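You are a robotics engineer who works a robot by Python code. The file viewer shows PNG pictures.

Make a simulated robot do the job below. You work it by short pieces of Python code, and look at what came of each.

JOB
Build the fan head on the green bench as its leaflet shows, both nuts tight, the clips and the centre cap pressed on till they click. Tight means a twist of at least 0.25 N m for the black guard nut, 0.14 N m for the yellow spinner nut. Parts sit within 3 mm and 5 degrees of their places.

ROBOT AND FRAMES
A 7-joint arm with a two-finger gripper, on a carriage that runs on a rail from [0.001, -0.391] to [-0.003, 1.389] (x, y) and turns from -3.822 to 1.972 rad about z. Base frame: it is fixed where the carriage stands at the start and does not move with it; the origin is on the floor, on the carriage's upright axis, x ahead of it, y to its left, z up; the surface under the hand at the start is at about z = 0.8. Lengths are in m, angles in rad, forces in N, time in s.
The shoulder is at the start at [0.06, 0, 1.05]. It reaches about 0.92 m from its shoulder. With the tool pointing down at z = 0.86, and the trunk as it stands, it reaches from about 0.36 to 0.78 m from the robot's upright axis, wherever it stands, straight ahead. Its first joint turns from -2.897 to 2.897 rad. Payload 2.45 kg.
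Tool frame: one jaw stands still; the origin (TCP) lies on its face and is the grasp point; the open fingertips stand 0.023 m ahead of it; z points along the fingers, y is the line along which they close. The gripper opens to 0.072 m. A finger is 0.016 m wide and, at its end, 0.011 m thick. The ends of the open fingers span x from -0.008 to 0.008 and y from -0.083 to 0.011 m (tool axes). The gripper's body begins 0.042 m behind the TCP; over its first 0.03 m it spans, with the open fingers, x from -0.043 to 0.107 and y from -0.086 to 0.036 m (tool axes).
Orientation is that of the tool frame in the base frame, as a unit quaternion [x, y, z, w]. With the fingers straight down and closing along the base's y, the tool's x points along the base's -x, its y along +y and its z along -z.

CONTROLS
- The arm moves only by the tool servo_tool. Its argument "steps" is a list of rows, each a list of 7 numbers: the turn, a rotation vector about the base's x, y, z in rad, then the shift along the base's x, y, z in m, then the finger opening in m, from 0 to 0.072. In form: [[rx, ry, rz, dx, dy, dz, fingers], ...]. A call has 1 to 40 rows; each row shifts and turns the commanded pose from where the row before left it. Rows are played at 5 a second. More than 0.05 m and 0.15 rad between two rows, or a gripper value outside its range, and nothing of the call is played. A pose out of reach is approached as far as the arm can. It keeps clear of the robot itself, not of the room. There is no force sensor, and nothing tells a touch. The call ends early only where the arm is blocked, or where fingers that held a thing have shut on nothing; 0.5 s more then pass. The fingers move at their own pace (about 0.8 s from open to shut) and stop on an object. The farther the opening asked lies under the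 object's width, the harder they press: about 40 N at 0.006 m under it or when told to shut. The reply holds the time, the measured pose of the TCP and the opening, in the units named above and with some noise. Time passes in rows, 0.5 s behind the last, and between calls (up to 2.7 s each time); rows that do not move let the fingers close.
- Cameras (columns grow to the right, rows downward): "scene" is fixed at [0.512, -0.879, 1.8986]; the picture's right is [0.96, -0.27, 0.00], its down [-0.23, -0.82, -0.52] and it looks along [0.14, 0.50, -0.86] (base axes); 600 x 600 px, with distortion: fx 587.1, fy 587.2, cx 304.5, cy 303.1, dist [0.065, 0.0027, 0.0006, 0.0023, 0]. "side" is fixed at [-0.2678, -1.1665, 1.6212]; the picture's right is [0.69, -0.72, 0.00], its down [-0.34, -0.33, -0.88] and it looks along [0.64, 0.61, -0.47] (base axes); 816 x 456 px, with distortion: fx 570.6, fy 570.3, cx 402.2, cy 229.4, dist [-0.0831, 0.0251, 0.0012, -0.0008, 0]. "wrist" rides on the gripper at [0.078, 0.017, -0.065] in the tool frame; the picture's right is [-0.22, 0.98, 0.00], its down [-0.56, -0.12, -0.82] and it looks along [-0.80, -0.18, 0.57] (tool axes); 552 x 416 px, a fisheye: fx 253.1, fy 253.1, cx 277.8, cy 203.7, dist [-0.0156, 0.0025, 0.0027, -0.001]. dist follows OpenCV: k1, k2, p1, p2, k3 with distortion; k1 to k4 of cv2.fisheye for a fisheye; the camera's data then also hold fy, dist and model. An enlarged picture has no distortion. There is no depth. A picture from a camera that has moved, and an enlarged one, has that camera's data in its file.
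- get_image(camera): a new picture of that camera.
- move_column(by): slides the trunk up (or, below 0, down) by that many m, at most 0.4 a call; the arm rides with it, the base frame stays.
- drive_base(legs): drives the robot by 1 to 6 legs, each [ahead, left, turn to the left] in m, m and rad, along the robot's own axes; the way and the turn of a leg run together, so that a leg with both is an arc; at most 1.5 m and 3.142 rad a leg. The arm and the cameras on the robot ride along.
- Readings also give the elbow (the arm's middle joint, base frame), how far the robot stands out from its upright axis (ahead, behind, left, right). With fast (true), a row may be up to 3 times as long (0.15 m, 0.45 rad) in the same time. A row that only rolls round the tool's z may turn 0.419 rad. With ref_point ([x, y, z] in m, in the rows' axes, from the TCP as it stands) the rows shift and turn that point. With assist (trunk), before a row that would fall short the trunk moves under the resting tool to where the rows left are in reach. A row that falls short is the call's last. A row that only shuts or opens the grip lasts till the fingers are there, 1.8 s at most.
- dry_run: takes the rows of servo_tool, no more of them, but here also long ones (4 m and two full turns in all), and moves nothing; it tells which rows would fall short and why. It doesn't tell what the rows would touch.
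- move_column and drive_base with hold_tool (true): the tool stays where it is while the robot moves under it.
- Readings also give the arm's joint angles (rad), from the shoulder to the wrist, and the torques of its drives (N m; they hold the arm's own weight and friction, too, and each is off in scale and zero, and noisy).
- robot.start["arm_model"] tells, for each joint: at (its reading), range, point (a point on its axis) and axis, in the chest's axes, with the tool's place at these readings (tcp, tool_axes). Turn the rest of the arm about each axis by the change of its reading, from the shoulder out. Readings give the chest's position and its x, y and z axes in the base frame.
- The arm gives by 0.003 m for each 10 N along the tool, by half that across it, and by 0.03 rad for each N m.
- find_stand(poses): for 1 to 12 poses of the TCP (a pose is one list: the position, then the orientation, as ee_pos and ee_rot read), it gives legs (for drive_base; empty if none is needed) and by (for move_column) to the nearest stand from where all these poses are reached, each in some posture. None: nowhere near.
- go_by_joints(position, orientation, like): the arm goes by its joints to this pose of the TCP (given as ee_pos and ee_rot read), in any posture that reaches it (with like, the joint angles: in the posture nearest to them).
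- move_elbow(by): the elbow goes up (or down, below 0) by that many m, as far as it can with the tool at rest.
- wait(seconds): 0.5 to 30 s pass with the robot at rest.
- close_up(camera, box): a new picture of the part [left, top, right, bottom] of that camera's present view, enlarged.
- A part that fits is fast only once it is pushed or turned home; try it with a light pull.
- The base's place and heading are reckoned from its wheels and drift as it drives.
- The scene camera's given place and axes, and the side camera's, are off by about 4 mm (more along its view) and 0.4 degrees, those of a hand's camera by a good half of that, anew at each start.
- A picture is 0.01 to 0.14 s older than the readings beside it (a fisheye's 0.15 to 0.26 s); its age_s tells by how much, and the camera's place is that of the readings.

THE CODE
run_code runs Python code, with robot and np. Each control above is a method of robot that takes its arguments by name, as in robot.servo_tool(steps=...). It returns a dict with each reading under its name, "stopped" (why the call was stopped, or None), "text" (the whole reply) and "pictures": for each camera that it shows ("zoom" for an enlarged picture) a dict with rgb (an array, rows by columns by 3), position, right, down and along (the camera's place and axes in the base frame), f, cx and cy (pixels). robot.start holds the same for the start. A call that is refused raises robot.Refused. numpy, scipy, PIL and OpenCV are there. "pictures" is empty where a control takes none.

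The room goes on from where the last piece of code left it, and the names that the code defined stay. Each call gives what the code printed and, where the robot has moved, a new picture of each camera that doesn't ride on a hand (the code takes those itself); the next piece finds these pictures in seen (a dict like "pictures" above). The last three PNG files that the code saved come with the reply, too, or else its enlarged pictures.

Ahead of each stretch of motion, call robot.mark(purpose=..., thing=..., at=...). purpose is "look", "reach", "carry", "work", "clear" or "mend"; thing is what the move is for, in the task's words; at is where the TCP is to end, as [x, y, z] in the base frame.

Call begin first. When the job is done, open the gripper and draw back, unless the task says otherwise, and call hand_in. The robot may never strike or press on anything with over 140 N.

Request:
begin()

```text
The code runs in /workdir/runs/start0.
time: 0.0
ee_pos: [0.4003, 0.0162, 1.1711]
ee_rot: [0.0, 1.0, 0.0, 0.0]
grip_width: 0.072
joint angles: [0.016, -0.016, 0.063, 2.025, -0.375, 1.337, -0.328]
joint torques: [-0.37, -8.56, -0.59, -11.11, -0.23, 0.05, 0.01]
elbow: [0.0916, 0.0031, 1.4562]
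trunk travel left (down, up): [-0.533, 0.057]
robot x, y, heading: [0.0008, -0.0031, -0.006]
stands out: [0.457, 0.228, 1.599, 0.601]
chest position: [0.0009, 0.0001, 1.0487]
chest axes: [[1.0, 0.0, 0.0], [0.0, 1.0, 0.0], [0.0, 0.0, 1.0]]
at 0 s; pictures: scene, side
```

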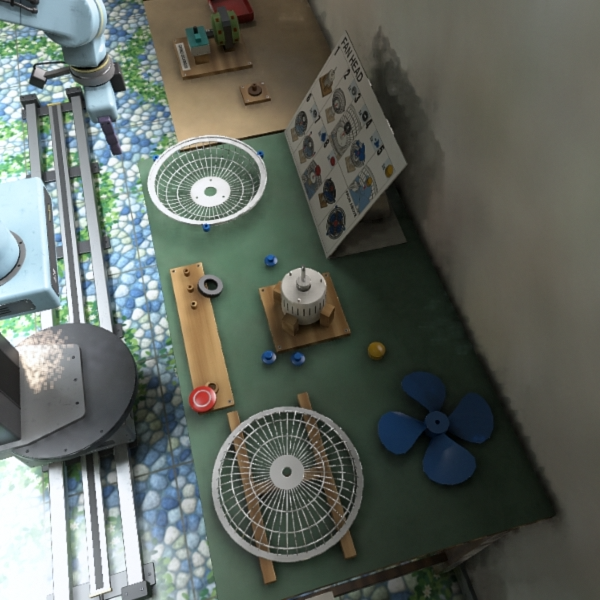

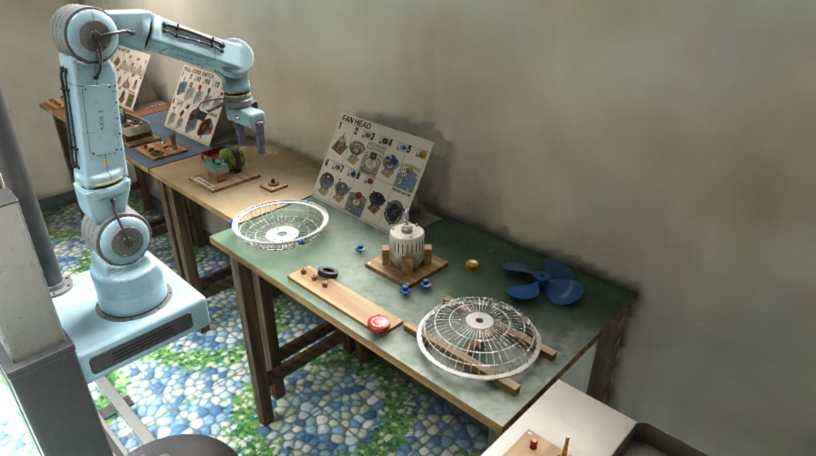

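```python
print(robot.start.keys())
print(robot.start['arm_model'])
print(robot.start['text'])
from PIL import Image
def save(p,name):
    Image.fromarray(p['rgb'] if isinstance(p,dict) else p).save(name)
r=robot.close_up(camera='side',box=[305,105,445,235])
print(r['text']); print({k:v for k,v in r['pictures']['zoom'].items() if k!='rgb'}, r['pictures']['zoom']['rgb'].shape)
save(r['pictures']['zoom'],'a.png')
r=robot.close_up(camera='scene',box=[270,25,420,265])
save(r['pictures']['zoom'],'b.png')
r=robot.get_image(camera='wrist')
save(r['pictures']['wrist'],'c.png')
```

```text
dict_keys(['stopped', 'text', 'time', 'ee_pos', 'ee_rot', 'grip_width', 'joint angles', 'joint torques', 'elbow', 'trunk travel left (down, up)', 'robot x, y, heading', 'stands out', 'chest position', 'chest axes', 'pictures', 'arm_model'])
{'at': [0.01536, -0.01536, 0.06336, 2.02458, -0.3749, 1.33622, -0.32847], 'range': [[-2.86234, 2.86234], [-1.46608, 2.05949], [-2.56563, 2.56563], [0.03491, 2.56563], [-2.86234, 2.86234], [-2.86234, 2.86234], [-3.00197, 3.00197]], 'point': [[0.06, 0.0, -0.1684], [0.06, 0.0, 0.0], [0.0581, 0.0, 0.1217], [0.092, 0.0019, 0.4064], [0.202, 0.0072, 0.3971], [0.4014, 0.0167, 0.3035], [0.4014, 0.0167, 0.2335]], 'axis': [[0.0, 0.0, -1.0], [0.0154, 0.9999, 0.0], [-0.0154, 0.0002, 0.9999], [-0.0479, 0.9989, -0.001], [0.9044, 0.0429, -0.4245], [0.2793, 0.8196, -0.5002], [0.0, -0.0001, -1.0]], 'slides': [False, False, False, False, False, False, False], 'tcp': [0.4014, 0.0167, 0.1219], 'tool_axes': [[-1.0, -0.0001, 0.0], [-0.0001, 1.0, -0.0001], [0.0, -0.0001, -1.0]]}
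time: 0.0
ee_pos: [0.4003, 0.0162, 1.1711]
ee_rot: [0.0, 1.0, 0.0, 0.0]
grip_width: 0.072
joint angles: [0.016, -0.016, 0.063, 2.025, -0.375, 1.337, -0.328]
joint torques: [-0.37, -8.56, -0.59, -11.11, -0.23, 0.05, 0.01]
elbow: [0.0916, 0.0031, 1.4562]
trunk travel left (down, up): [-0.533, 0.057]
robot x, y, heading: [0.0008, -0.0031, -0.006]
stands out: [0.457, 0.228, 1.599, 0.601]
chest position: [0.0009, 0.0001, 1.0487]
chest axes: [[1.0, 0.0, 0.0], [0.0, 1.0, 0.0], [0.0, 0.0, 1.0]]
3.46 times; it has an f, cx and cy of its own
{'position': array([-0.2678, -1.1665,  1.6212]), 'right': array([ 0.6946, -0.7194,  0.    ]), 'down': array([-0.3377, -0.3261, -0.883 ]), 'along': array([ 0.6352,  0.6133, -0.4695]), 'f': 1972.9, 'cx': 502.6, 'cy': 433.3, 'age_s': 0.084} (453, 816, 3)
at 0 s; pictures: a.png, b.png, c.png
```

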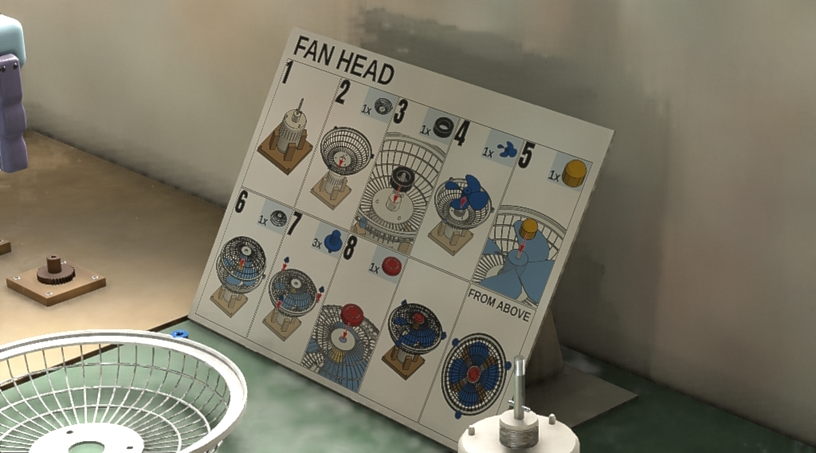

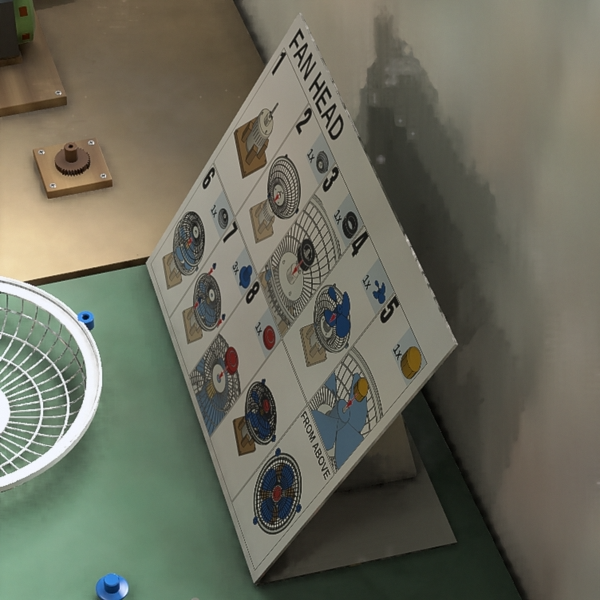

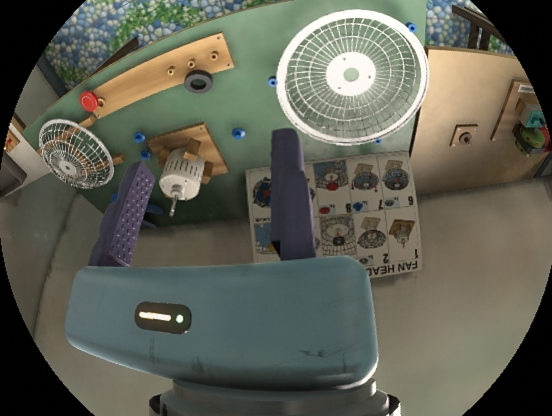

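```python
def cu(cam,box,name=None):
    r=robot.close_up(camera=cam,box=[int(b) for b in box])
    p=r['pictures']['zoom']
    if name: save(p,name)
    return p
cu('side',[320,115,390,175],'a.png')
cu('side',[365,125,435,195],'b.png')
cu('side',[310,160,410,230],'c.png')
```

```text
at 0 s; pictures: a.png, b.png, c.png
```

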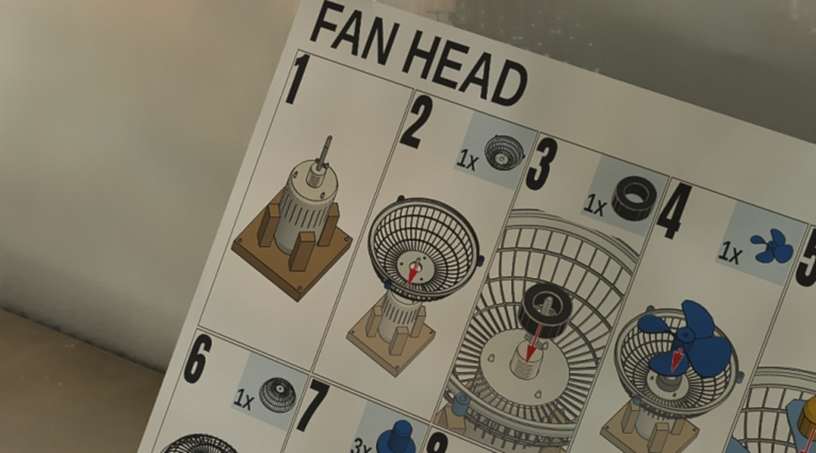

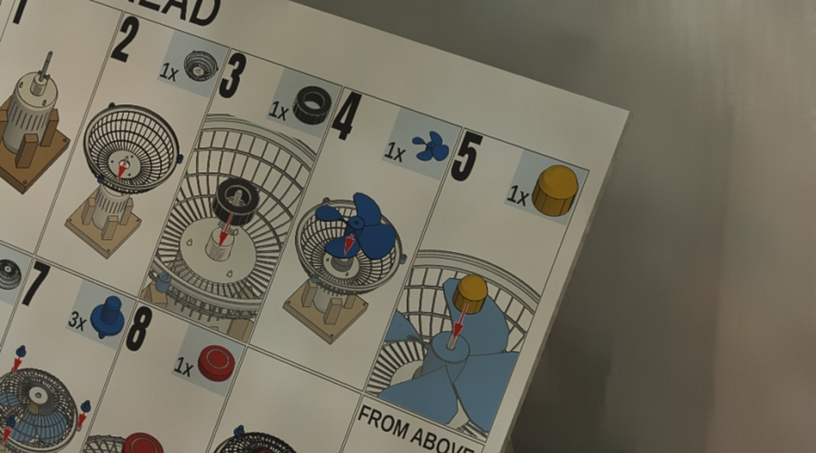

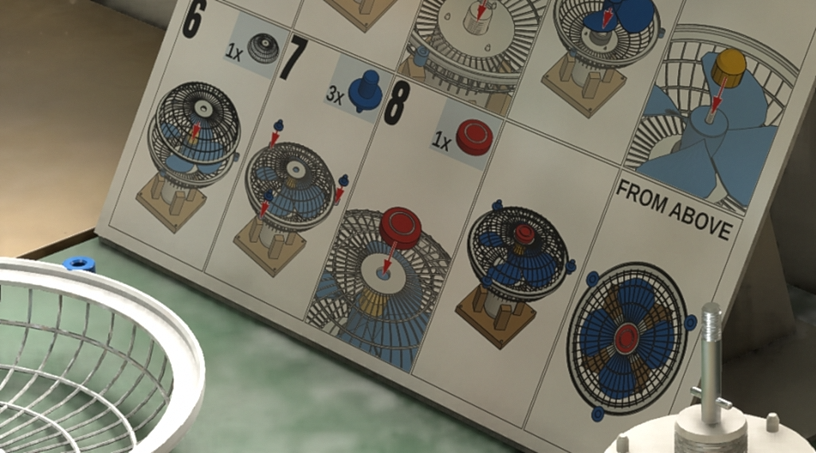

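```python
Z={}
Z['sc_rear']=cu('scene',[140,115,280,255],'a.png')
Z['sc_motor']=cu('scene',[252,255,352,355],'b.png')
Z['si_motor']=cu('side',[345,200,480,300],'c.png')
```

```text
at 0 s; pictures: a.png, b.png, c.png
```

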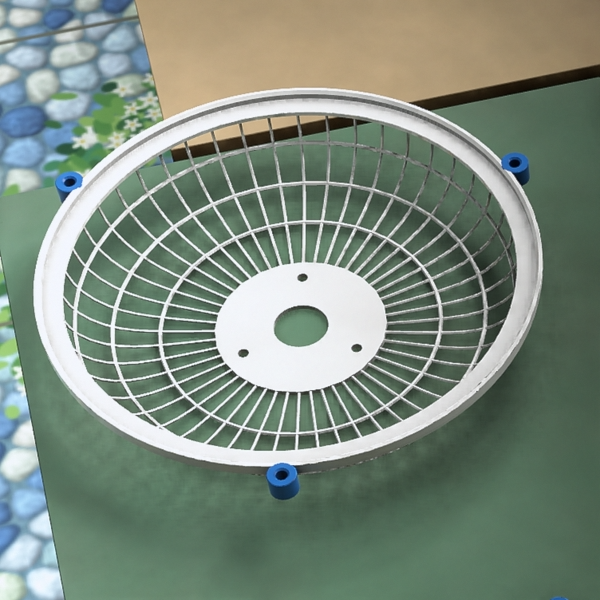

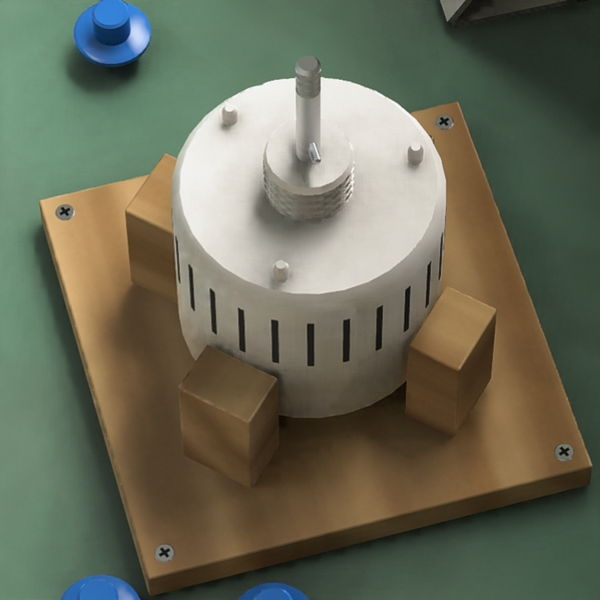

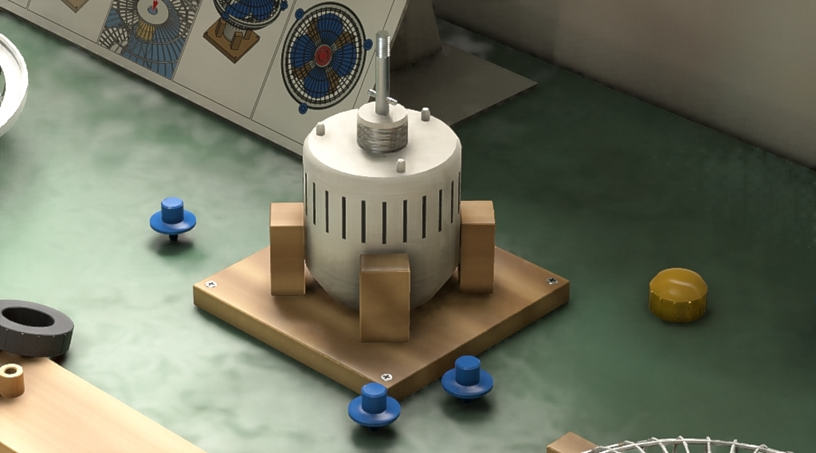

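```python
Z['si_rear']=cu('side',[215,185,345,260],'a.png')
Z['sc_front']=cu('scene',[200,390,380,580],'b.png')
Z['si_front']=cu('side',[400,285,560,395],'c.png')
```

```text
at 0 s; pictures: a.png, b.png, c.png
```

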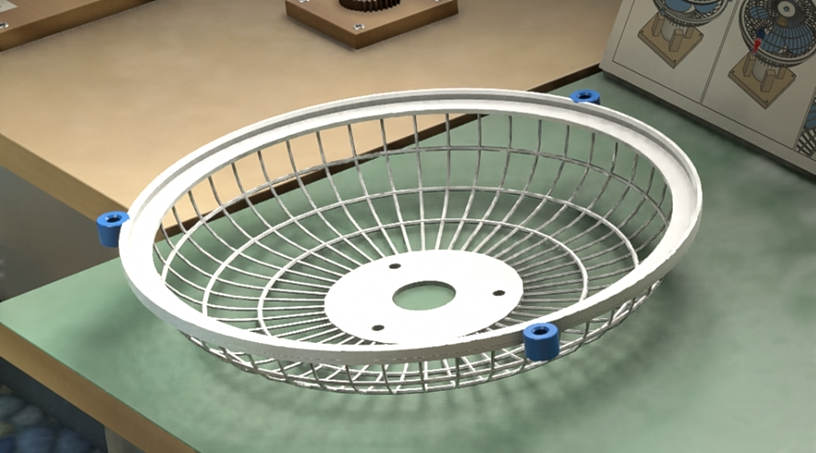

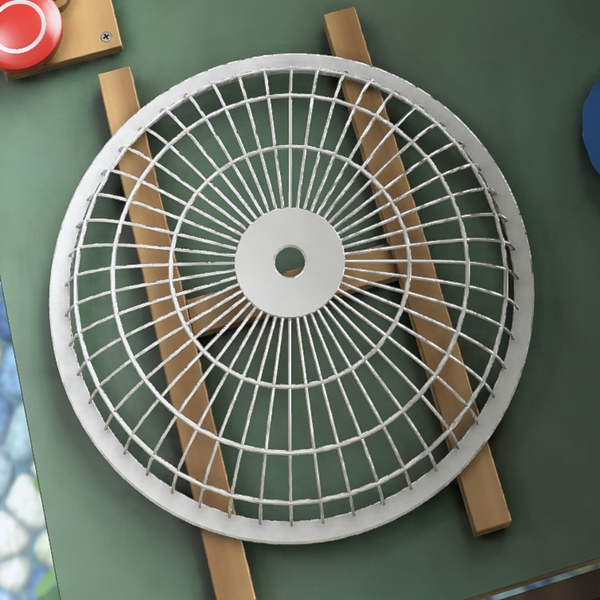

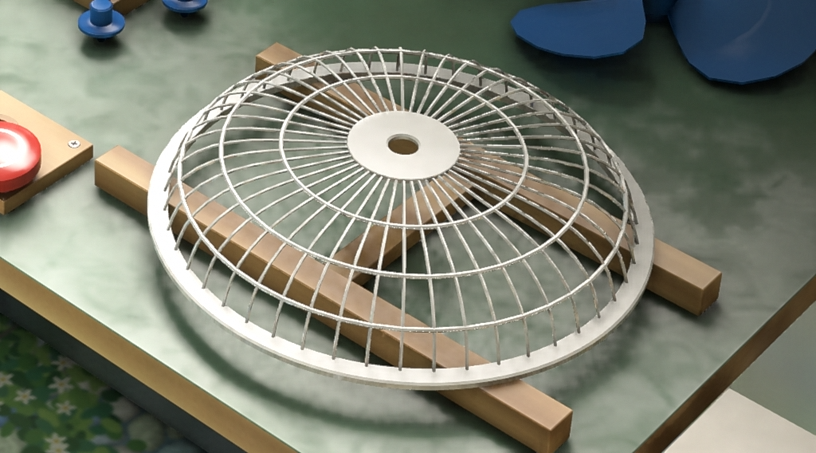

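```python
Z['sc_blade']=cu('scene',[360,335,510,495],'a.png')
Z['si_blade']=cu('side',[455,240,595,315],'b.png')
Z['si_board']=cu('side',[280,255,410,340],'c.png')
```

```text
at 0 s; pictures: a.png, b.png, c.png
```

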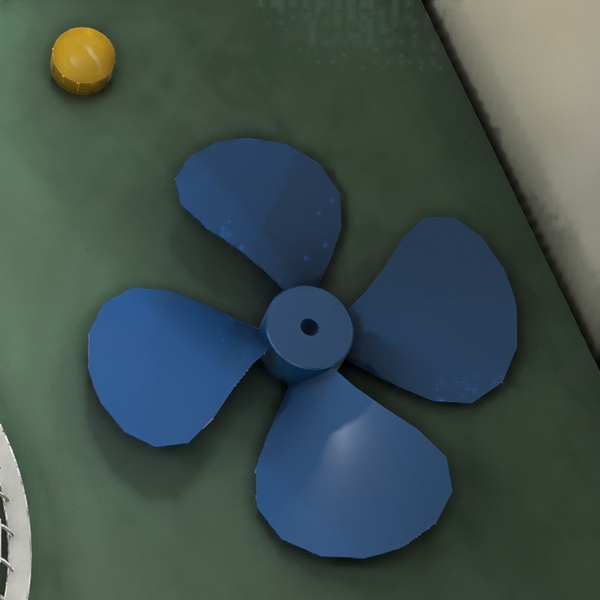

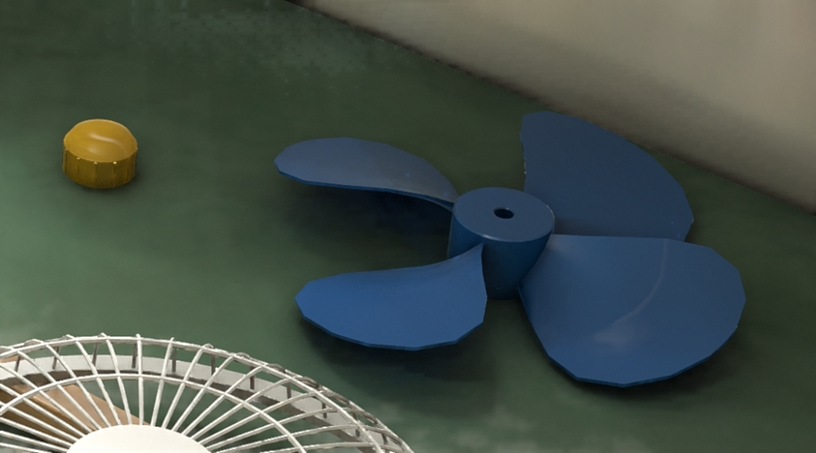

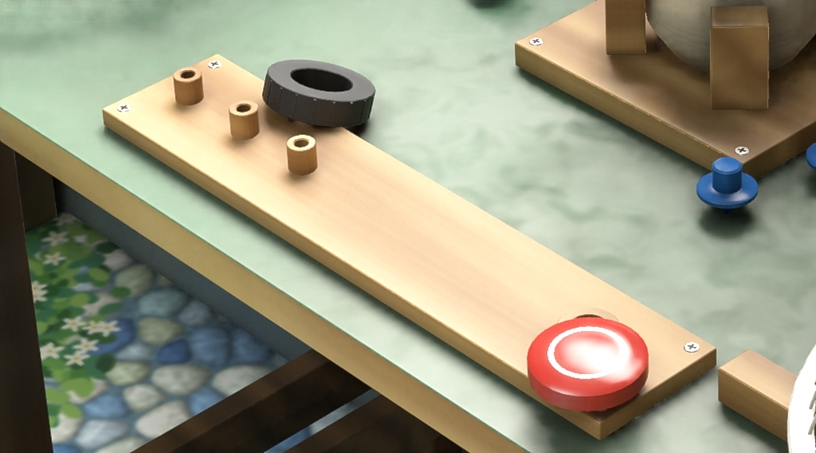

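```python
Z['sc_nut']=cu('scene',[165,250,265,350],'a.png')
Z['si_nut']=cu('side',[295,252,365,292],'b.png')
Z['sc_cap']=cu('scene',[175,330,315,430],'c.png')
for k,v in Z.items(): print(k,v['f'],v['cx'],v['cy'],v['rgb'].shape)
```

```text
sc_rear 2524.9 705.1 805.0 (600, 600, 3)
sc_motor 3523.9 315.0 288.6 (600, 600, 3)
si_motor 2573.4 361.0 133.1 (453, 816, 3)
si_rear 3410.9 1143.3 268.4 (453, 816, 3)
sc_front 1892.0 346.7 -279.3 (600, 600, 3)
si_front 2304.2 89.5 -224.7 (453, 816, 3)
sc_blade 2219.8 -188.3 -119.5 (600, 600, 3)
si_blade 3274.4 -303.6 -52.5 (453, 816, 3)
si_board 3015.6 711.7 -135.3 (453, 816, 3)
sc_nut 3526.8 836.5 318.6 (600, 600, 3)
si_nut 6422.6 1222.6 -254.3 (453, 816, 3)
sc_cap 2520.6 555.0 -29.1 (600, 600, 3)
at 0 s; pictures: a.png, b.png, c.png
```

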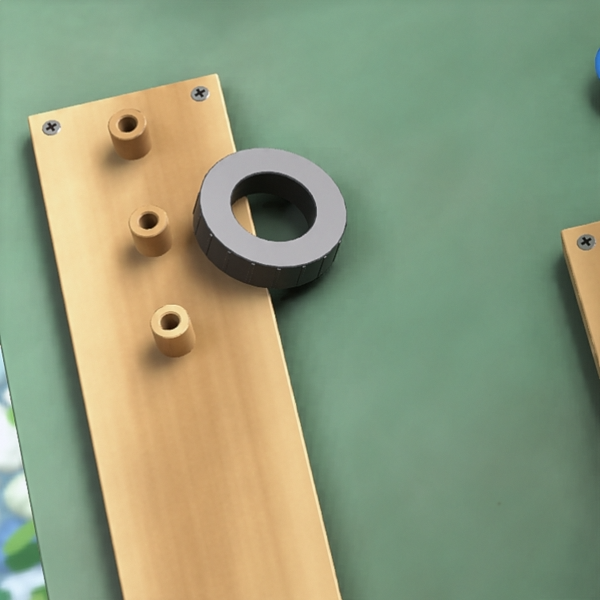

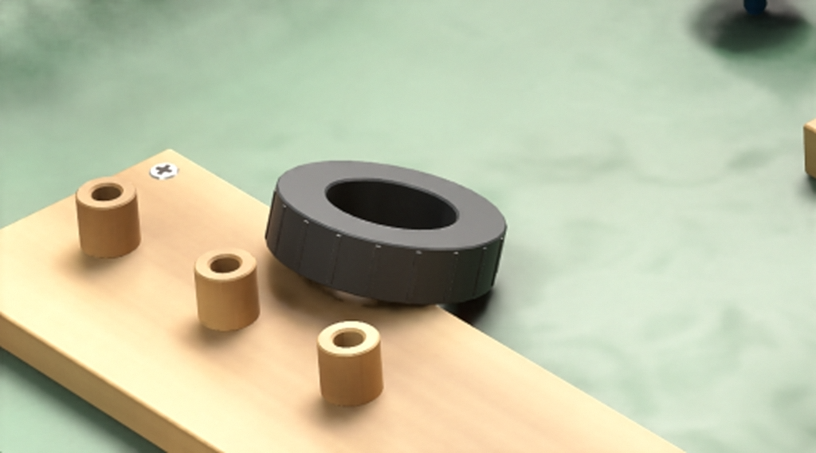

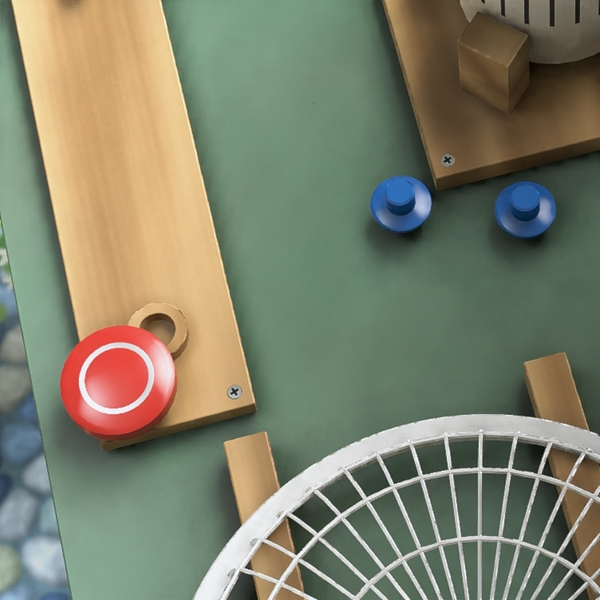

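```python
open('/workdir/lib.py','w').write('''
import numpy as np, cv2
from PIL import Image, ImageDraw
from scipy.spatial.transform import Rotation as Rot
from scipy.optimize import least_squares
from scipy import ndimage as ndi
np.set_printoptions(precision=4,suppress=True,linewidth=160)
def camR(p):
    R=np.array([p['right'],p['down'],p['along']],float)
    U,_,Vt=np.linalg.svd(R); return U@Vt
def proj(p,X):
    X=np.asarray(X,float); c=(X-np.array(p['position']))@camR(p).T
    return np.stack([p['f']*c[...,0]/c[...,2]+p['cx'],p['f']*c[...,1]/c[...,2]+p['cy']],-1)
def ray(p,uv):
    uv=np.asarray(uv,float)
    d=np.stack([(uv[...,0]-p['cx'])/p['f'],(uv[...,1]-p['cy'])/p['f'],np.ones(uv.shape[:-1])],-1)@camR(p)
    return np.array(p['position'],float), d/np.linalg.norm(d,axis=-1,keepdims=True)
def onz(p,uv,z):
    o,d=ray(p,uv); t=(z-o[2])/d[...,2]; return o+d*np.asarray(t)[...,None]
def tri(obs):
    A=np.zeros((3,3));b=np.zeros(3);L=[]
    for p,uv in obs:
        o,d=ray(p,uv);M=np.eye(3)-np.outer(d,d);A+=M;b+=M@o;L.append((o,M))
    X=np.linalg.solve(A,b)
    return X,np.array([np.linalg.norm(M@(X-o)) for o,M in L])
''')
exec(open('/workdir/lib.py').read())
Z['w0_rear']=cu('wrist',[255,0,445,155],'a.png')
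Z['w0_motor']=cu('wrist',[120,110,260,225],'b.png')
Z['w0_board']=cu('wrist',[70,20,250,130],'c.png')
for k in ['w0_rear','w0_motor','w0_board']: print({a:b for a,b in Z[k].items() if a!='rgb'},Z[k]['rgb'].shape)
r=robot.get_image(camera='wrist'); print({a:b for a,b in r['pictures']['wrist'].items() if a!='rgb'}); print({a:b for a,b in r.items() if a!='pictures'})
```

```text
{'position': array([0.3236, 0.034 , 1.2371]), 'right': array([ 0.217 ,  0.9761, -0.0003]), 'down': array([ 0.5598, -0.1242,  0.8193]), 'along': array([ 0.7997, -0.1779, -0.5734]), 'f': 447.1, 'cx': 52.9, 'cy': 623.5, 'age_s': 0.2} (552, 552, 3)
{'position': array([0.3236, 0.034 , 1.2371]), 'right': array([ 0.217 ,  0.9761, -0.0003]), 'down': array([ 0.5598, -0.1242,  0.8193]), 'along': array([ 0.7997, -0.1779, -0.5734]), 'f': 789.6, 'cx': 607.7, 'cy': 417.7, 'age_s': 0.2} (552, 552, 3)
{'position': array([0.3236, 0.034 , 1.2371]), 'right': array([ 0.217 ,  0.9761, -0.0003]), 'down': array([ 0.5598, -0.1242,  0.8193]), 'along': array([ 0.7997, -0.1779, -0.5734]), 'f': 395.7, 'cx': 596.7, 'cy': 599.3, 'age_s': 0.2} (552, 552, 3)
{'position': array([0.3236, 0.034 , 1.2371]), 'right': array([ 0.217 ,  0.9761, -0.0003]), 'down': array([ 0.5598, -0.1242,  0.8193]), 'along': array([ 0.7997, -0.1779, -0.5734]), 'f': 253.1, 'cx': 277.8, 'cy': 203.7, 'fy': 253.1, 'dist': array([-0.0156,  0.0025,  0.0027, -0.001 ]), 'model': 'fisheye', 'age_s': 0.2}
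{'stopped': None, 'text': 'taken', 'taken': ''}
at 0 s; pictures: a.png, b.png, c.png
```

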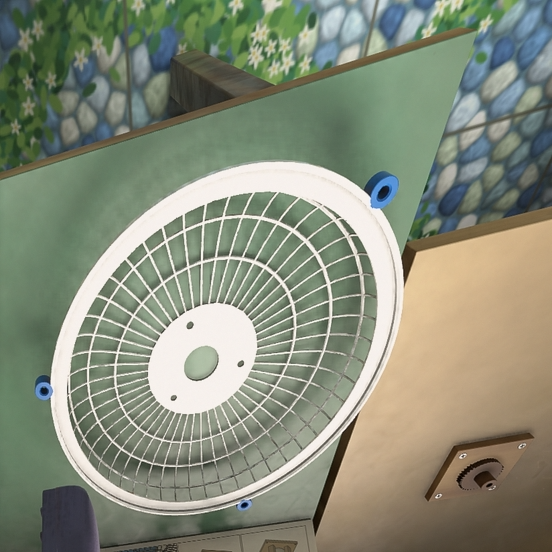

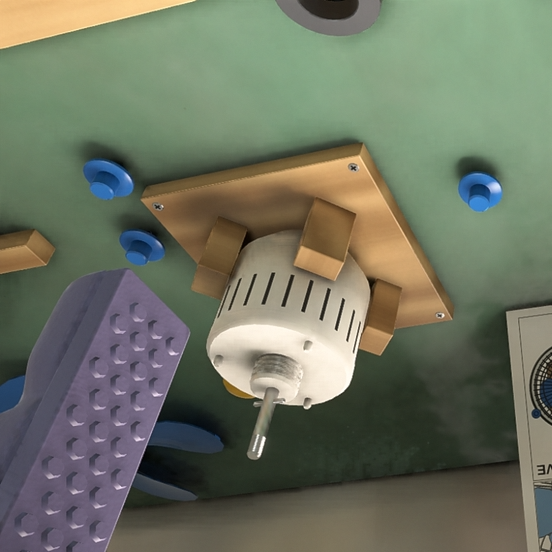

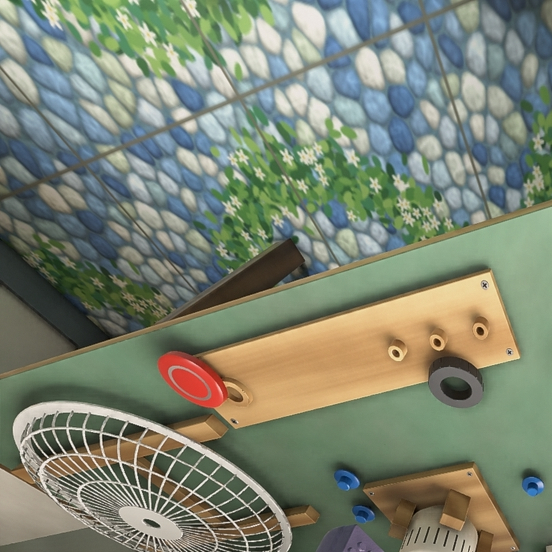

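```python
L0={
'MS1':[('sc_motor',(65,212)),('si_motor',(211,284)),('w0_motor',(353,168))],
'MS2':[('sc_motor',(164,552)),('si_motor',(386.5,377)),('w0_motor',(158.5,206.5))],
'MS3':[('sc_motor',(564,452)),('si_motor',(552,281))],
'MS4':[('sc_motor',(444,121.5)),('w0_motor',(440,315.5))],
'BS1':[('sc_nut',(51,127.5)),('si_board',(123.5,107.5)),('w0_board',(484.5,285))],
'BS2':[('sc_nut',(200,93.5)),('si_board',(214.5,64)),('w0_board',(509.5,351.5))],
'BS3':[('sc_cap',(234.5,392)),('si_board',(692,347)),('w0_board',(235,421.5))],
'H1':[('sc_rear',(302,277.5)),('si_rear',(395,266)),('w0_rear',(240.5,363.5))],
'H2':[('sc_rear',(243.5,353)),('si_rear',(378,328)),('w0_rear',(190,325))],
'H3':[('sc_rear',(356.5,348)),('si_rear',(498.5,293)),('w0_rear',(173.5,398))],
'S1':[('sc_rear',(68.5,181)),('si_rear',(113,217.5)),('w0_rear',(384,191))],
'S2':[('sc_rear',(515,162)),('si_rear',(585,95)),('w0_rear',(244.5,506))],
'S3':[('sc_rear',(282,474.5)),('si_rear',(541,331)),('w0_rear',(43,391))],
'ST':[('sc_motor',(308,64)),('si_motor',(382.5,34)),('w0_motor',(254,456))],
'P1':[('sc_motor',(229.5,109)),('si_motor',(320.5,124)),('w0_motor',(307,348))],
'P2':[('sc_motor',(281,265)),('si_motor',(401,161)),('w0_motor',(216.5,363))],
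'P3':[('sc_motor',(416,148)),('si_motor',(425.5,109.5)),('w0_motor',(307,407))],
'FC':[('sc_front',(290,260)),('si_front',(403.5,144)),('w0_board',(150,522))],
'BC':[('sc_blade',(309.5,327)),('si_blade',(504,213))],
'C1':[('sc_motor',(111,12)),('si_motor',(172,202)),('w0_motor',(479,204))],
'C2':[('sc_cap',(400,190)),('si_motor',(374,389)),('w0_motor',(100,190))],
'C3':[('sc_cap',(525,196)),('si_motor',(467.5,361.5)),('w0_motor',(135.5,257))],
'RC':[('sc_cap',(117,378)),('si_board',(589,350)),('w0_board',(186,382))],
}
for k,o in L0.items():
    X,e=tri([(Z[a],uv) for a,uv in o]); X2,e2=tri([(Z[a],uv) for a,uv in o[:2]])
    print(k,X,(e*1000).round(1),X2,(e2*1000).round(1))
```

```text
MS1 [ 0.6068 -0.1956  0.8209] [2.  5.5 5.8] [ 0.6066 -0.2008  0.8284] [1.4 1.4]
MS2 [ 0.6075 -0.3385  0.8202] [1.8 5.5 5.8] [ 0.6073 -0.3427  0.8278] [1.2 1.2]
MS3 [ 0.7499 -0.3425  0.8279] [1.1 1.1] [ 0.7499 -0.3425  0.8279] [1.1 1.1]
MS4 [ 0.7503 -0.1949  0.8147] [2.7 2.7] [ 0.7503 -0.1949  0.8147] [2.7 2.7]
BS1 [ 0.4283 -0.0904  0.818 ] [3.  4.6 4.6] [ 0.4287 -0.0967  0.8244] [1.7 1.7]
BS2 [ 0.4839 -0.0902  0.8176] [2.7 5.2 5.3] [ 0.4843 -0.0967  0.8246] [1.6 1.6]
BS3 [ 0.4855 -0.4245  0.8159] [2.3 5.2 5.4] [ 0.4859 -0.4286  0.8232] [1.3 1.3]
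H1 [0.5576 0.1561 0.8137] [2.5 4.6 5.5] [0.5585 0.1507 0.819 ] [1.6 1.6]
H2 [0.5154 0.1103 0.8129] [2.6 4.3 5.1] [0.5163 0.1047 0.818 ] [1.6 1.6]
H3 [0.5776 0.097  0.8124] [2.4 4.8 5.4] [0.578  0.0911 0.8184] [1.7 1.7]
S1 [0.4422 0.2149 0.8644] [2.9 2.9 4.2] [0.4437 0.212  0.8666] [1.7 1.7]
S2 [0.6892 0.1657 0.8595] [1.8 5.9 6.3] [0.6886 0.1586 0.867 ] [1.7 1.7]
S3 [ 0.5203 -0.0189  0.8584] [2.3 5.  5.3] [ 0.5207 -0.0249  0.8647] [1.5 1.5]
ST [ 0.6796 -0.2665  0.9837] [0.9 5.6 5.6] [ 0.6783 -0.2712  0.9911] [1.1 1.1]
P1 [ 0.6605 -0.2346  0.9208] [1.4 6.7 6.8] [ 0.6596 -0.2403  0.9296] [1.3 1.3]
P2 [ 0.6608 -0.2987  0.9211] [1.4 6.1 6.6] [ 0.6602 -0.3032  0.929 ] [1.2 1.2]
P3 [ 0.7163 -0.2667  0.9215] [1.4 6.1 6. ] [ 0.7147 -0.2717  0.9298] [1.4 1.4]
FC [ 0.5547 -0.6012  0.8705] [2.7 5.5 7.2] [ 0.5566 -0.6028  0.8763] [1. 1.]
BC [ 0.8499 -0.5804  0.8452] [1.1 1.1] [ 0.8499 -0.5804  0.8452] [1.1 1.1]
C1 [ 0.6426 -0.1225  0.833 ] [2.  5.8 6. ] [ 0.642  -0.1285  0.841 ] [1.5 1.5]
C2 [ 0.5803 -0.3547  0.8328] [2.2 5.5 6.5] [ 0.5812 -0.3581  0.8394] [1.2 1.2]
C3 [ 0.6361 -0.3734  0.8325] [2.1 5.8 6.8] [ 0.6365 -0.3769  0.8398] [1.2 1.2]
RC [ 0.4352 -0.412   0.835 ] [2.8 5.5 6.7] [ 0.4371 -0.4155  0.8412] [1.4 1.4]
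at 0 s; pictures: none, as the robot has not moved
```

```python
Z['sc_g0']=cu('scene',[25,55,135,165],'a.png')
Z['si_g0']=cu('side',[185,85,285,161],'b.png')
Z['w0_g']=cu('wrist',[80,100,340,290],'c.png')
```

```text
at 0 s; pictures: a.png, b.png, c.png
```

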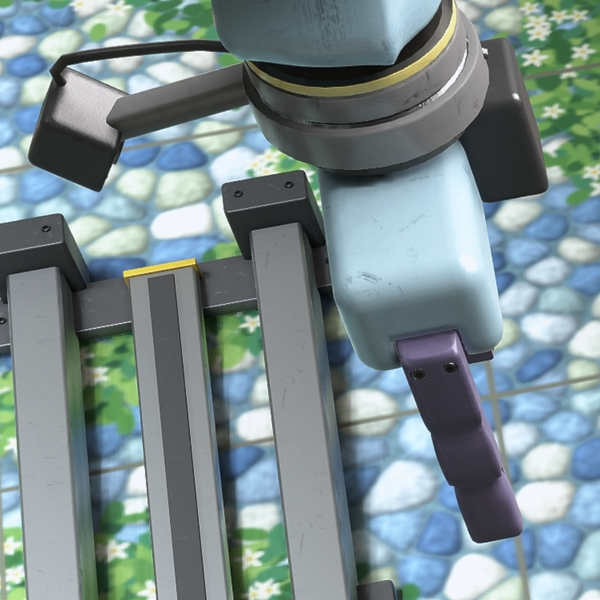

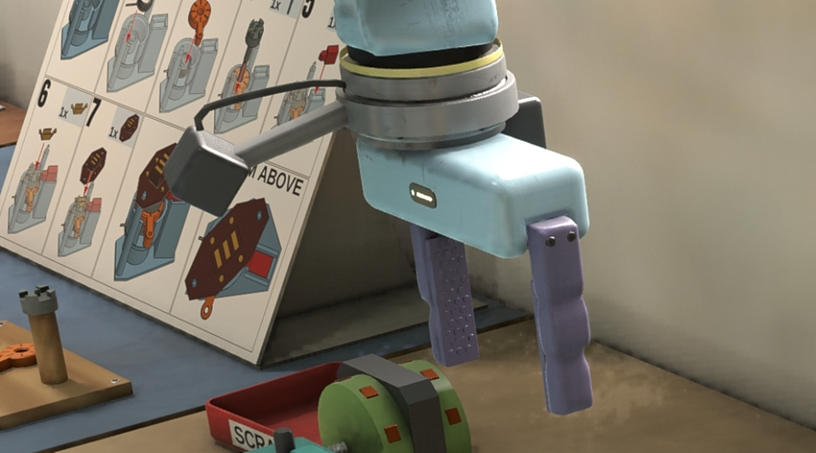

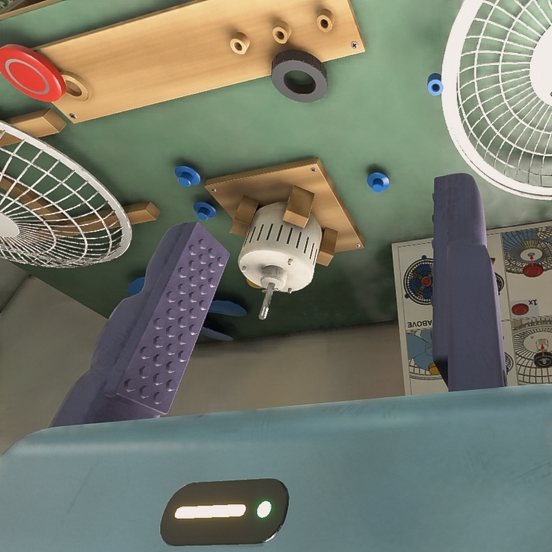

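```python
open('/workdir/lib2.py','w').write('''
# nominal wrist camera mount from the start picture
_p=Z['w0_g']; _Rt=np.array([[-1,-0.0001,0],[-0.0001,1,-0.0001],[0,-0.0001,-1.]]).T
_U,_,_V=np.linalg.svd(_Rt); _Rt=_U@_V
RTC=_Rt.T@camR(_p).T            # camera axes (columns) in tool frame
PTC=_Rt.T@(np.array(_p['position'])-np.array([0.4014,0.0167,1.1719]))
def toolpose_raw(p):
    R=camR(p).T@RTC.T; return np.array(p['position'])-R@PTC,R
def Rz(a): return Rot.from_rotvec([0,0,a]).as_matrix()
def standT(s,cal=None):
    cal=cal or CAL
    v=cal.get('st%d'%s,np.zeros(6)); c=np.array([0.6,-0.3,0.9])
    R=Rot.from_rotvec(v[3:]).as_matrix(); return R,c+v[:3]-R@c
def toolpose(p,cal=None):
    cal=cal or CAL
    t,R=toolpose_raw(p)
    v=cal.get('pose%s'%p['pid'])
    if v is not None: t=t+v[:3]; R=Rot.from_rotvec(v[3:]).as_matrix()@R
    Rs,ts=standT(p['stand'],cal); return Rs@t+ts,Rs@R
def fix(p,cal=None):
    cal=cal or CAL
    q=dict(p); v=cal[p['cam']]; dR=Rot.from_rotvec(v[3:]).as_matrix()
    if p['cam']=='wrist':
        t,R=toolpose(p,cal); pos=t+R@(PTC+v[:3]); C=R@dR@RTC
    else:
        pos=np.array(p['position'])+v[:3]; C=dR@camR(p).T
    q['position']=pos;q['right'],q['down'],q['along']=C.T
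    return q
def F(k): return fix(Z[k])
def draw(p,curves,name=None,pts=(),scale=1):
    im=np.ascontiguousarray(p['rgb']).copy()
    if scale!=1: im=cv2.resize(im,None,fx=scale,fy=scale,interpolation=cv2.INTER_CUBIC)
    cols=[(255,0,0),(255,0,255),(255,160,0),(0,255,255),(0,255,0),(255,255,0)]
    for i,c in enumerate(curves):
        uv=(proj(p,c)+0.5)*scale-0.5
        cv2.polylines(im,[np.round(np.clip(uv,-1e4,1e4)*16).astype(np.int32)],False,cols[i%6],1,cv2.LINE_AA,4)
    for uv in pts:
        uv=(np.array(uv)+0.5)*scale-0.5
        cv2.circle(im,tuple(int(a) for a in np.round(np.array(uv)*16)),20,(0,255,0),-1,cv2.LINE_AA,4)
    if name: save(im,name)
    return im
def circ(c,r,R=None,n=73,a0=0,a1=2*np.pi):
    a=np.linspace(a0,a1,n);P=np.stack([r*np.cos(a),r*np.sin(a),0*a],1)
    return np.array(c)+(P if R is None else P@R.T)
''')
exec(open('/workdir/lib2.py').read())
print(PTC,RTC)
CAL={'scene':np.zeros(6),'side':np.zeros(6),'wrist':np.zeros(6)}
STAND=0; PID=0
for k,p in Z.items():
    p['cam']={'sc':'scene','si':'side','w0':'wrist'}[k[:2]]; p['stand']=0;p['pid']=0
def cu(cam,box,name=None):
    r=robot.close_up(camera=cam,box=[int(round(b)) for b in box])
    p=dict(r['pictures']['zoom']); p['cam']=cam;p['stand']=STAND;p['pid']=PID
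    if name: save(p,name)
    return p
Z['w0_f1']=cu('wrist',[245,115,335,205]); Z['w0_f2']=cu('wrist',[85,145,185,245])
t,R=toolpose(Z['w0_g'])
def fingers(t,R,w):
    out=[]
    for y0,y1 in [(0,0.011),(-w,-w-0.011)]:
        P=np.array([[0.008,y0,-0.03],[0.008,y0,0.023],[-0.008,y0,0.023],[-0.008,y0,-0.03],[-0.008,y0,0.023],[-0.008,y1,0.023],[0.008,y1,0.023],[0.008,y0,0.023]])
        out.append(t+P@R.T)
    return out
a=draw(F('w0_f1'),fingers(t,R,0.072));b=draw(F('w0_f2'),fingers(t,R,0.072)); save(np.hstack([b,a]),'a.png')
draw(F('si_g0'),fingers(t,R,0.072),'b.png');draw(F('sc_g0'),fingers(t,R,0.072),'c.png');
```

```text
[ 0.0778  0.0173 -0.0652] [[-0.2171 -0.5598 -0.7997]
 [ 0.9762 -0.1243 -0.178 ]
 [ 0.0002 -0.8193  0.5734]]
at 0 s; pictures: a.png, b.png, c.png
```

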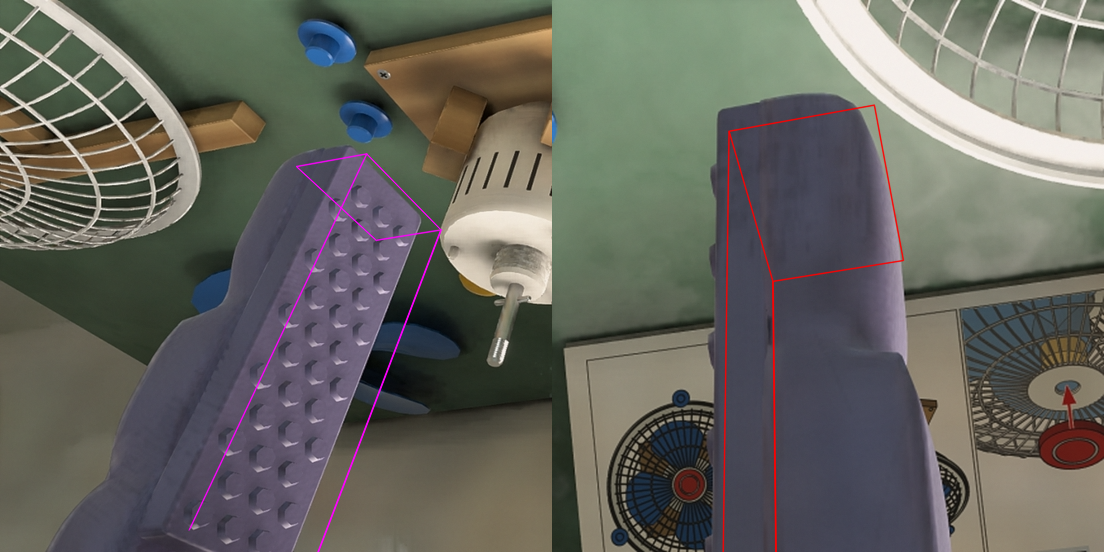

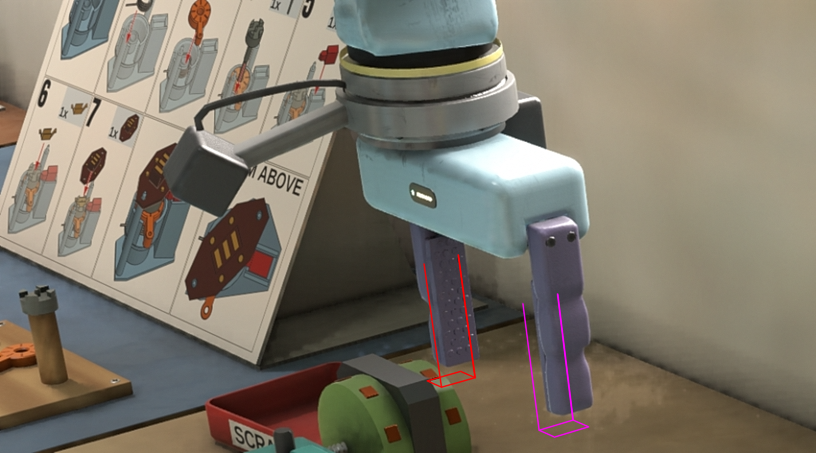

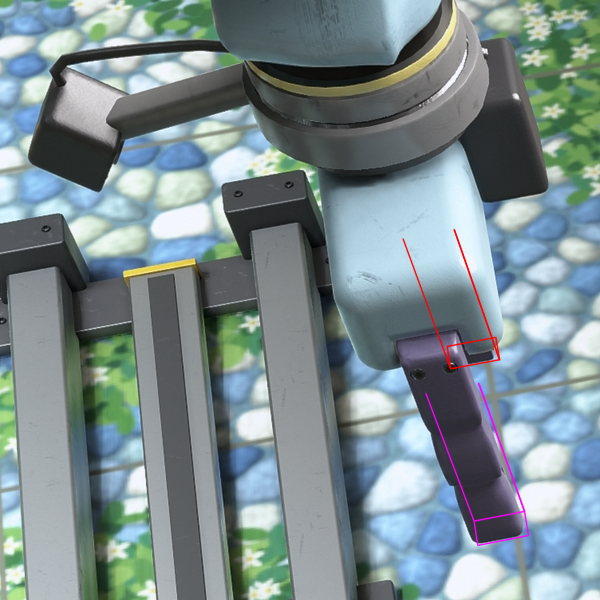

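```python
OBS=[]   # (pic key, landmark, uv, sigma px)
for k,o in L0.items():
    for a,uv in o: OBS.append((a,k,np.array(uv,float),1.0 if k[:2] in('MS','BS') or k[0] in 'HS' and k!='ST' else 2.5))
TOBS=[('w0_f1','w0_g',(-0.008,0.0003,0.023),(167,109),4),('w0_f2','w0_g',(-0.008,-0.0723,0.023),(349,147),4),('w0_f2','w0_g',(0.008,-0.0723,0.023),(421,220),4),
      ('si_g0','w0_g',(0.008,0,0.023),(445,367),2),('si_g0','w0_g',(-0.008,0,0.023),(479.5,359),2),('sc_g0','w0_g',(-0.008,0,0.023),(494,359),2)]
open('/workdir/lib3.py','w').write('''
from scipy.sparse import lil_matrix
def BA(verbose=True,sp=0.0002,sr=0.0005):
    global CAL,LM
    names=sorted({o[1] for o in OBS})
    LM=globals().get('LM',{})
    cnt={n:len({(Z[o[0]]['cam'],Z[o[0]]['pid'] if Z[o[0]]['cam']=='wrist' else 0) for o in OBS if o[1]==n}) for n in names}
    names=[n for n in names if cnt[n]>=2]
    for n in names:
        if n not in LM: LM[n]=tri([(F(o[0]),o[2]) for o in OBS if o[1]==n])[0]
    obs=[o for o in OBS if o[1] in names]
    keys=sorted({o[0] for o in obs}|{o[0] for o in TOBS}|{o[1] for o in TOBS})
    blocks={'scene':[.005]*3+[.007]*3,'side':[.005]*3+[.007]*3,'wrist':[.0025]*3+[.004]*3}
    for k in keys:
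        p=Z[k]
        if p['cam']=='wrist':
            blocks['pose%s'%p['pid']]=[sp]*3+[sr]*3
            if p['stand']!=REFSTAND: blocks['st%d'%p['stand']]=[.005,.01,.0003,.0003,.0003,.01]
    bn=list(blocks); sig=np.concatenate([blocks[b] for b in bn])
    x0=np.concatenate([CAL.get(b,np.zeros(6)) for b in bn]+[LM[n] for n in names])
    byk={k:[o for o in obs if o[0]==k] for k in keys}
    ni={n:i for i,n in enumerate(names)}
    def un(x): return {b:x[6*i:6*i+6] for i,b in enumerate(bn)},x[6*len(bn):].reshape(-1,3)
    def res(x,rep=False):
        cal,X=un(x); r=[]; out=[]
        P={k:fix(Z[k],cal) for k in keys}
        for k in keys:
            o=byk[k]
            if not o: continue
            e=proj(P[k],X[[ni[a[1]] for a in o]])-np.array([a[2] for a in o])
            e2=e/np.array([a[3] for a in o])[:,None]
            r.append(e2.ravel()); out+=[(k,a[1],b,np.linalg.norm(c)) for a,b,c in zip(o,e,e2)]
        for k,kw,pt,uv,s in TOBS:
            t,R=toolpose(Z[kw],cal); e=proj(P[k],t+R@np.array(pt))-uv; r.append(e/s); out.append((k,'tool',e,np.linalg.norm(e/s)))
        if rep: return out
        r=np.concatenate(r); r=np.sign(r)*np.sqrt(2*4*(np.sqrt(1+r*r/4)-1)+1e-18)
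        ex=[]
        for g in LEVEL:
            g=[ni[n] for n in g if n in ni]
            if len(g)>1: ex+=list((X[g,2]-X[g,2].mean())/0.0001)
        return np.concatenate([r,x[:6*len(bn)]/sig,ex])
    s=least_squares(res,x0,x_scale=0.001,method='lm' if len(x0)<400 else 'trf',max_nfev=15*len(x0) if len(x0)<400 else 15)
    cal,X=un(s.x)
    CAL={**{k:v for k,v in CAL.items() if k!='st%d'%REFSTAND},**cal}; LM.update({n:X[ni[n]] for n in names})
    cov=np.sqrt(np.diag(np.linalg.inv(s.jac.T@s.jac))); cc,cx=un(cov)
    if verbose:
        print('cost',round(s.cost,1),'n',len(obs))
        for b in bn:
            if not b.startswith('pose'): print(b,(cal[b]*1000).round(2),'+-',(cc[b]*1000).round(2))
        for n in names:
            if verbose==True or n in verbose: print(n,LM[n],(cx[ni[n]]*1000).round(2),cnt[n])
        for o in res(s.x,True):
            if o[3]>2.5: print('  big',o[0],o[1],o[2].round(1))
''')
exec(open('/workdir/lib3.py').read())
REFSTAND=0
LEVEL=[['MS1','MS2','MS3','MS4'],['BS1','BS2','BS3'],['H1','H2','H3'],['S1','S2','S3'],['P1','P2','P3'],['C1','C2','C3']]
BA()
```

```text
cost 189.0 n 66
scene [-4.42 -1.64 -1.84  2.84 -5.89 -2.29] +- [2.86 2.94 3.   2.12 2.6  2.39]
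side [-2.54 -2.61 -4.66 -2.09 -1.86  1.86] +- [3.41 3.63 2.82 1.59 2.27 2.32]
wrist [-8.65  2.26 -7.68 -2.92  8.35 -3.55] +- [0.83 0.49 0.88 2.29 2.46 2.48]
BC [ 0.8561 -0.5773  0.8355] [2.92 2.32 2.79] 2
BS1 [ 0.4323 -0.0877  0.8117] [0.99 1.01 1.36] 3
BS2 [ 0.4884 -0.0873  0.8117] [1.05 1.04 1.36] 3
BS3 [ 0.4894 -0.424   0.8117] [1.5  1.4  1.36] 3
C1 [ 0.6478 -0.1194  0.8288] [1.48 1.45 1.62] 3
C2 [ 0.5849 -0.3534  0.8288] [1.64 1.58 1.62] 3
C3 [ 0.641  -0.3718  0.8288] [1.78 1.65 1.62] 3
FC [ 0.5592 -0.6008  0.8677] [2.1  2.08 2.22] 3
H1 [0.5645 0.1656 0.8039] [1.19 1.47 1.51] 3
H2 [0.5213 0.118  0.8039] [1.08 1.32 1.51] 3
H3 [0.584  0.1045 0.8039] [1.2  1.35 1.51] 3
MS1 [ 0.6118 -0.193   0.8162] [1.28 1.14 1.48] 3
MS2 [ 0.6121 -0.3368  0.8162] [1.47 1.31 1.48] 3
MS3 [ 0.7564 -0.3363  0.8162] [1.8  1.48 1.48] 2
MS4 [ 0.756  -0.1919  0.8162] [1.62 1.36 1.48] 2
P1 [ 0.665  -0.2323  0.9179] [1.45 1.41 1.42] 3
P2 [ 0.6653 -0.2965  0.9179] [1.51 1.46 1.42] 3
P3 [ 0.721  -0.2641  0.9179] [1.61 1.51 1.42] 3
RC [ 0.4392 -0.4119  0.8315] [1.61 1.71 1.94] 3
S1 [0.4481 0.2279 0.8522] [0.96 1.55 1.36] 3
S2 [0.6965 0.1744 0.8522] [1.45 1.58 1.36] 3
S3 [ 0.5253 -0.0145  0.8522] [1.   1.03 1.35] 3
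ST [ 0.6836 -0.2639  0.9809] [1.47 1.5  1.59] 3
  big w0_f1 tool [ 3.2 48.6]
  big w0_f2 tool [51.2 14.4]
  big w0_f2 tool [ -99.9 -144. ]
at 0 s; pictures: none, as the robot has not moved
```

```python
TOBS[:3]=[('w0_f1','w0_g',(0.008,0.0003,0.023),(167,109),5),('w0_f2','w0_g',(0.008,-0.0723,0.023),(349,147),5),('w0_f2','w0_g',(-0.008,-0.0723,0.023),(421,220),5)]
BA()
```

```text
cost 8.7 n 66
scene [ 0.81  2.41 -1.17 -1.21  1.93 -2.02] +- [2.82 2.84 2.95 2.06 2.53 2.32]
side [-3.11  0.52 -0.16 -4.07  3.31 -0.36] +- [3.38 3.6  2.78 1.57 2.21 2.3 ]
wrist [-1.4   0.49 -0.16 -1.41 -4.12 -3.02] +- [0.55 0.48 0.64 2.25 2.29 2.39]
BC [ 0.8528 -0.578   0.833 ] [2.85 2.26 2.76] 2
BS1 [ 0.429  -0.0888  0.811 ] [0.94 1.   1.34] 3
BS2 [ 0.485  -0.0888  0.811 ] [1.   1.02 1.34] 3
BS3 [ 0.4861 -0.4242  0.811 ] [1.44 1.36 1.34] 3
C1 [ 0.6442 -0.1212  0.8275] [1.45 1.41 1.59] 3
C2 [ 0.5816 -0.354   0.8275] [1.59 1.53 1.59] 3
C3 [ 0.6376 -0.3727  0.8275] [1.73 1.6  1.59] 3
FC [ 0.5562 -0.6008  0.8664] [2.03 2.03 2.21] 3
H1 [0.5606 0.1619 0.8035] [1.16 1.47 1.49] 3
H2 [0.5177 0.1149 0.8035] [1.05 1.32 1.49] 3
H3 [0.5801 0.1012 0.8035] [1.18 1.34 1.49] 3
MS1 [ 0.6083 -0.1944  0.815 ] [1.24 1.09 1.45] 3
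MS2 [ 0.6087 -0.3377  0.815 ] [1.42 1.25 1.46] 3
MS3 [ 0.7524 -0.3378  0.815 ] [1.75 1.41 1.46] 2
MS4 [ 0.7521 -0.1939  0.815 ] [1.59 1.3  1.46] 2
P1 [ 0.6618 -0.2336  0.9166] [1.42 1.34 1.39] 3
P2 [ 0.6622 -0.2975  0.9166] [1.48 1.39 1.39] 3
P3 [ 0.7177 -0.2655  0.9166] [1.58 1.44 1.39] 3
RC [ 0.4362 -0.4117  0.8304] [1.54 1.65 1.9 ] 3
S1 [0.4448 0.224  0.8517] [0.92 1.55 1.34] 3
S2 [0.6922 0.1701 0.8517] [1.42 1.58 1.34] 3
S3 [ 0.5218 -0.0167  0.8517] [0.97 1.02 1.33] 3
ST [ 0.6807 -0.2652  0.9796] [1.43 1.4  1.52] 3
at 0 s; pictures: none, as the robot has not moved
```

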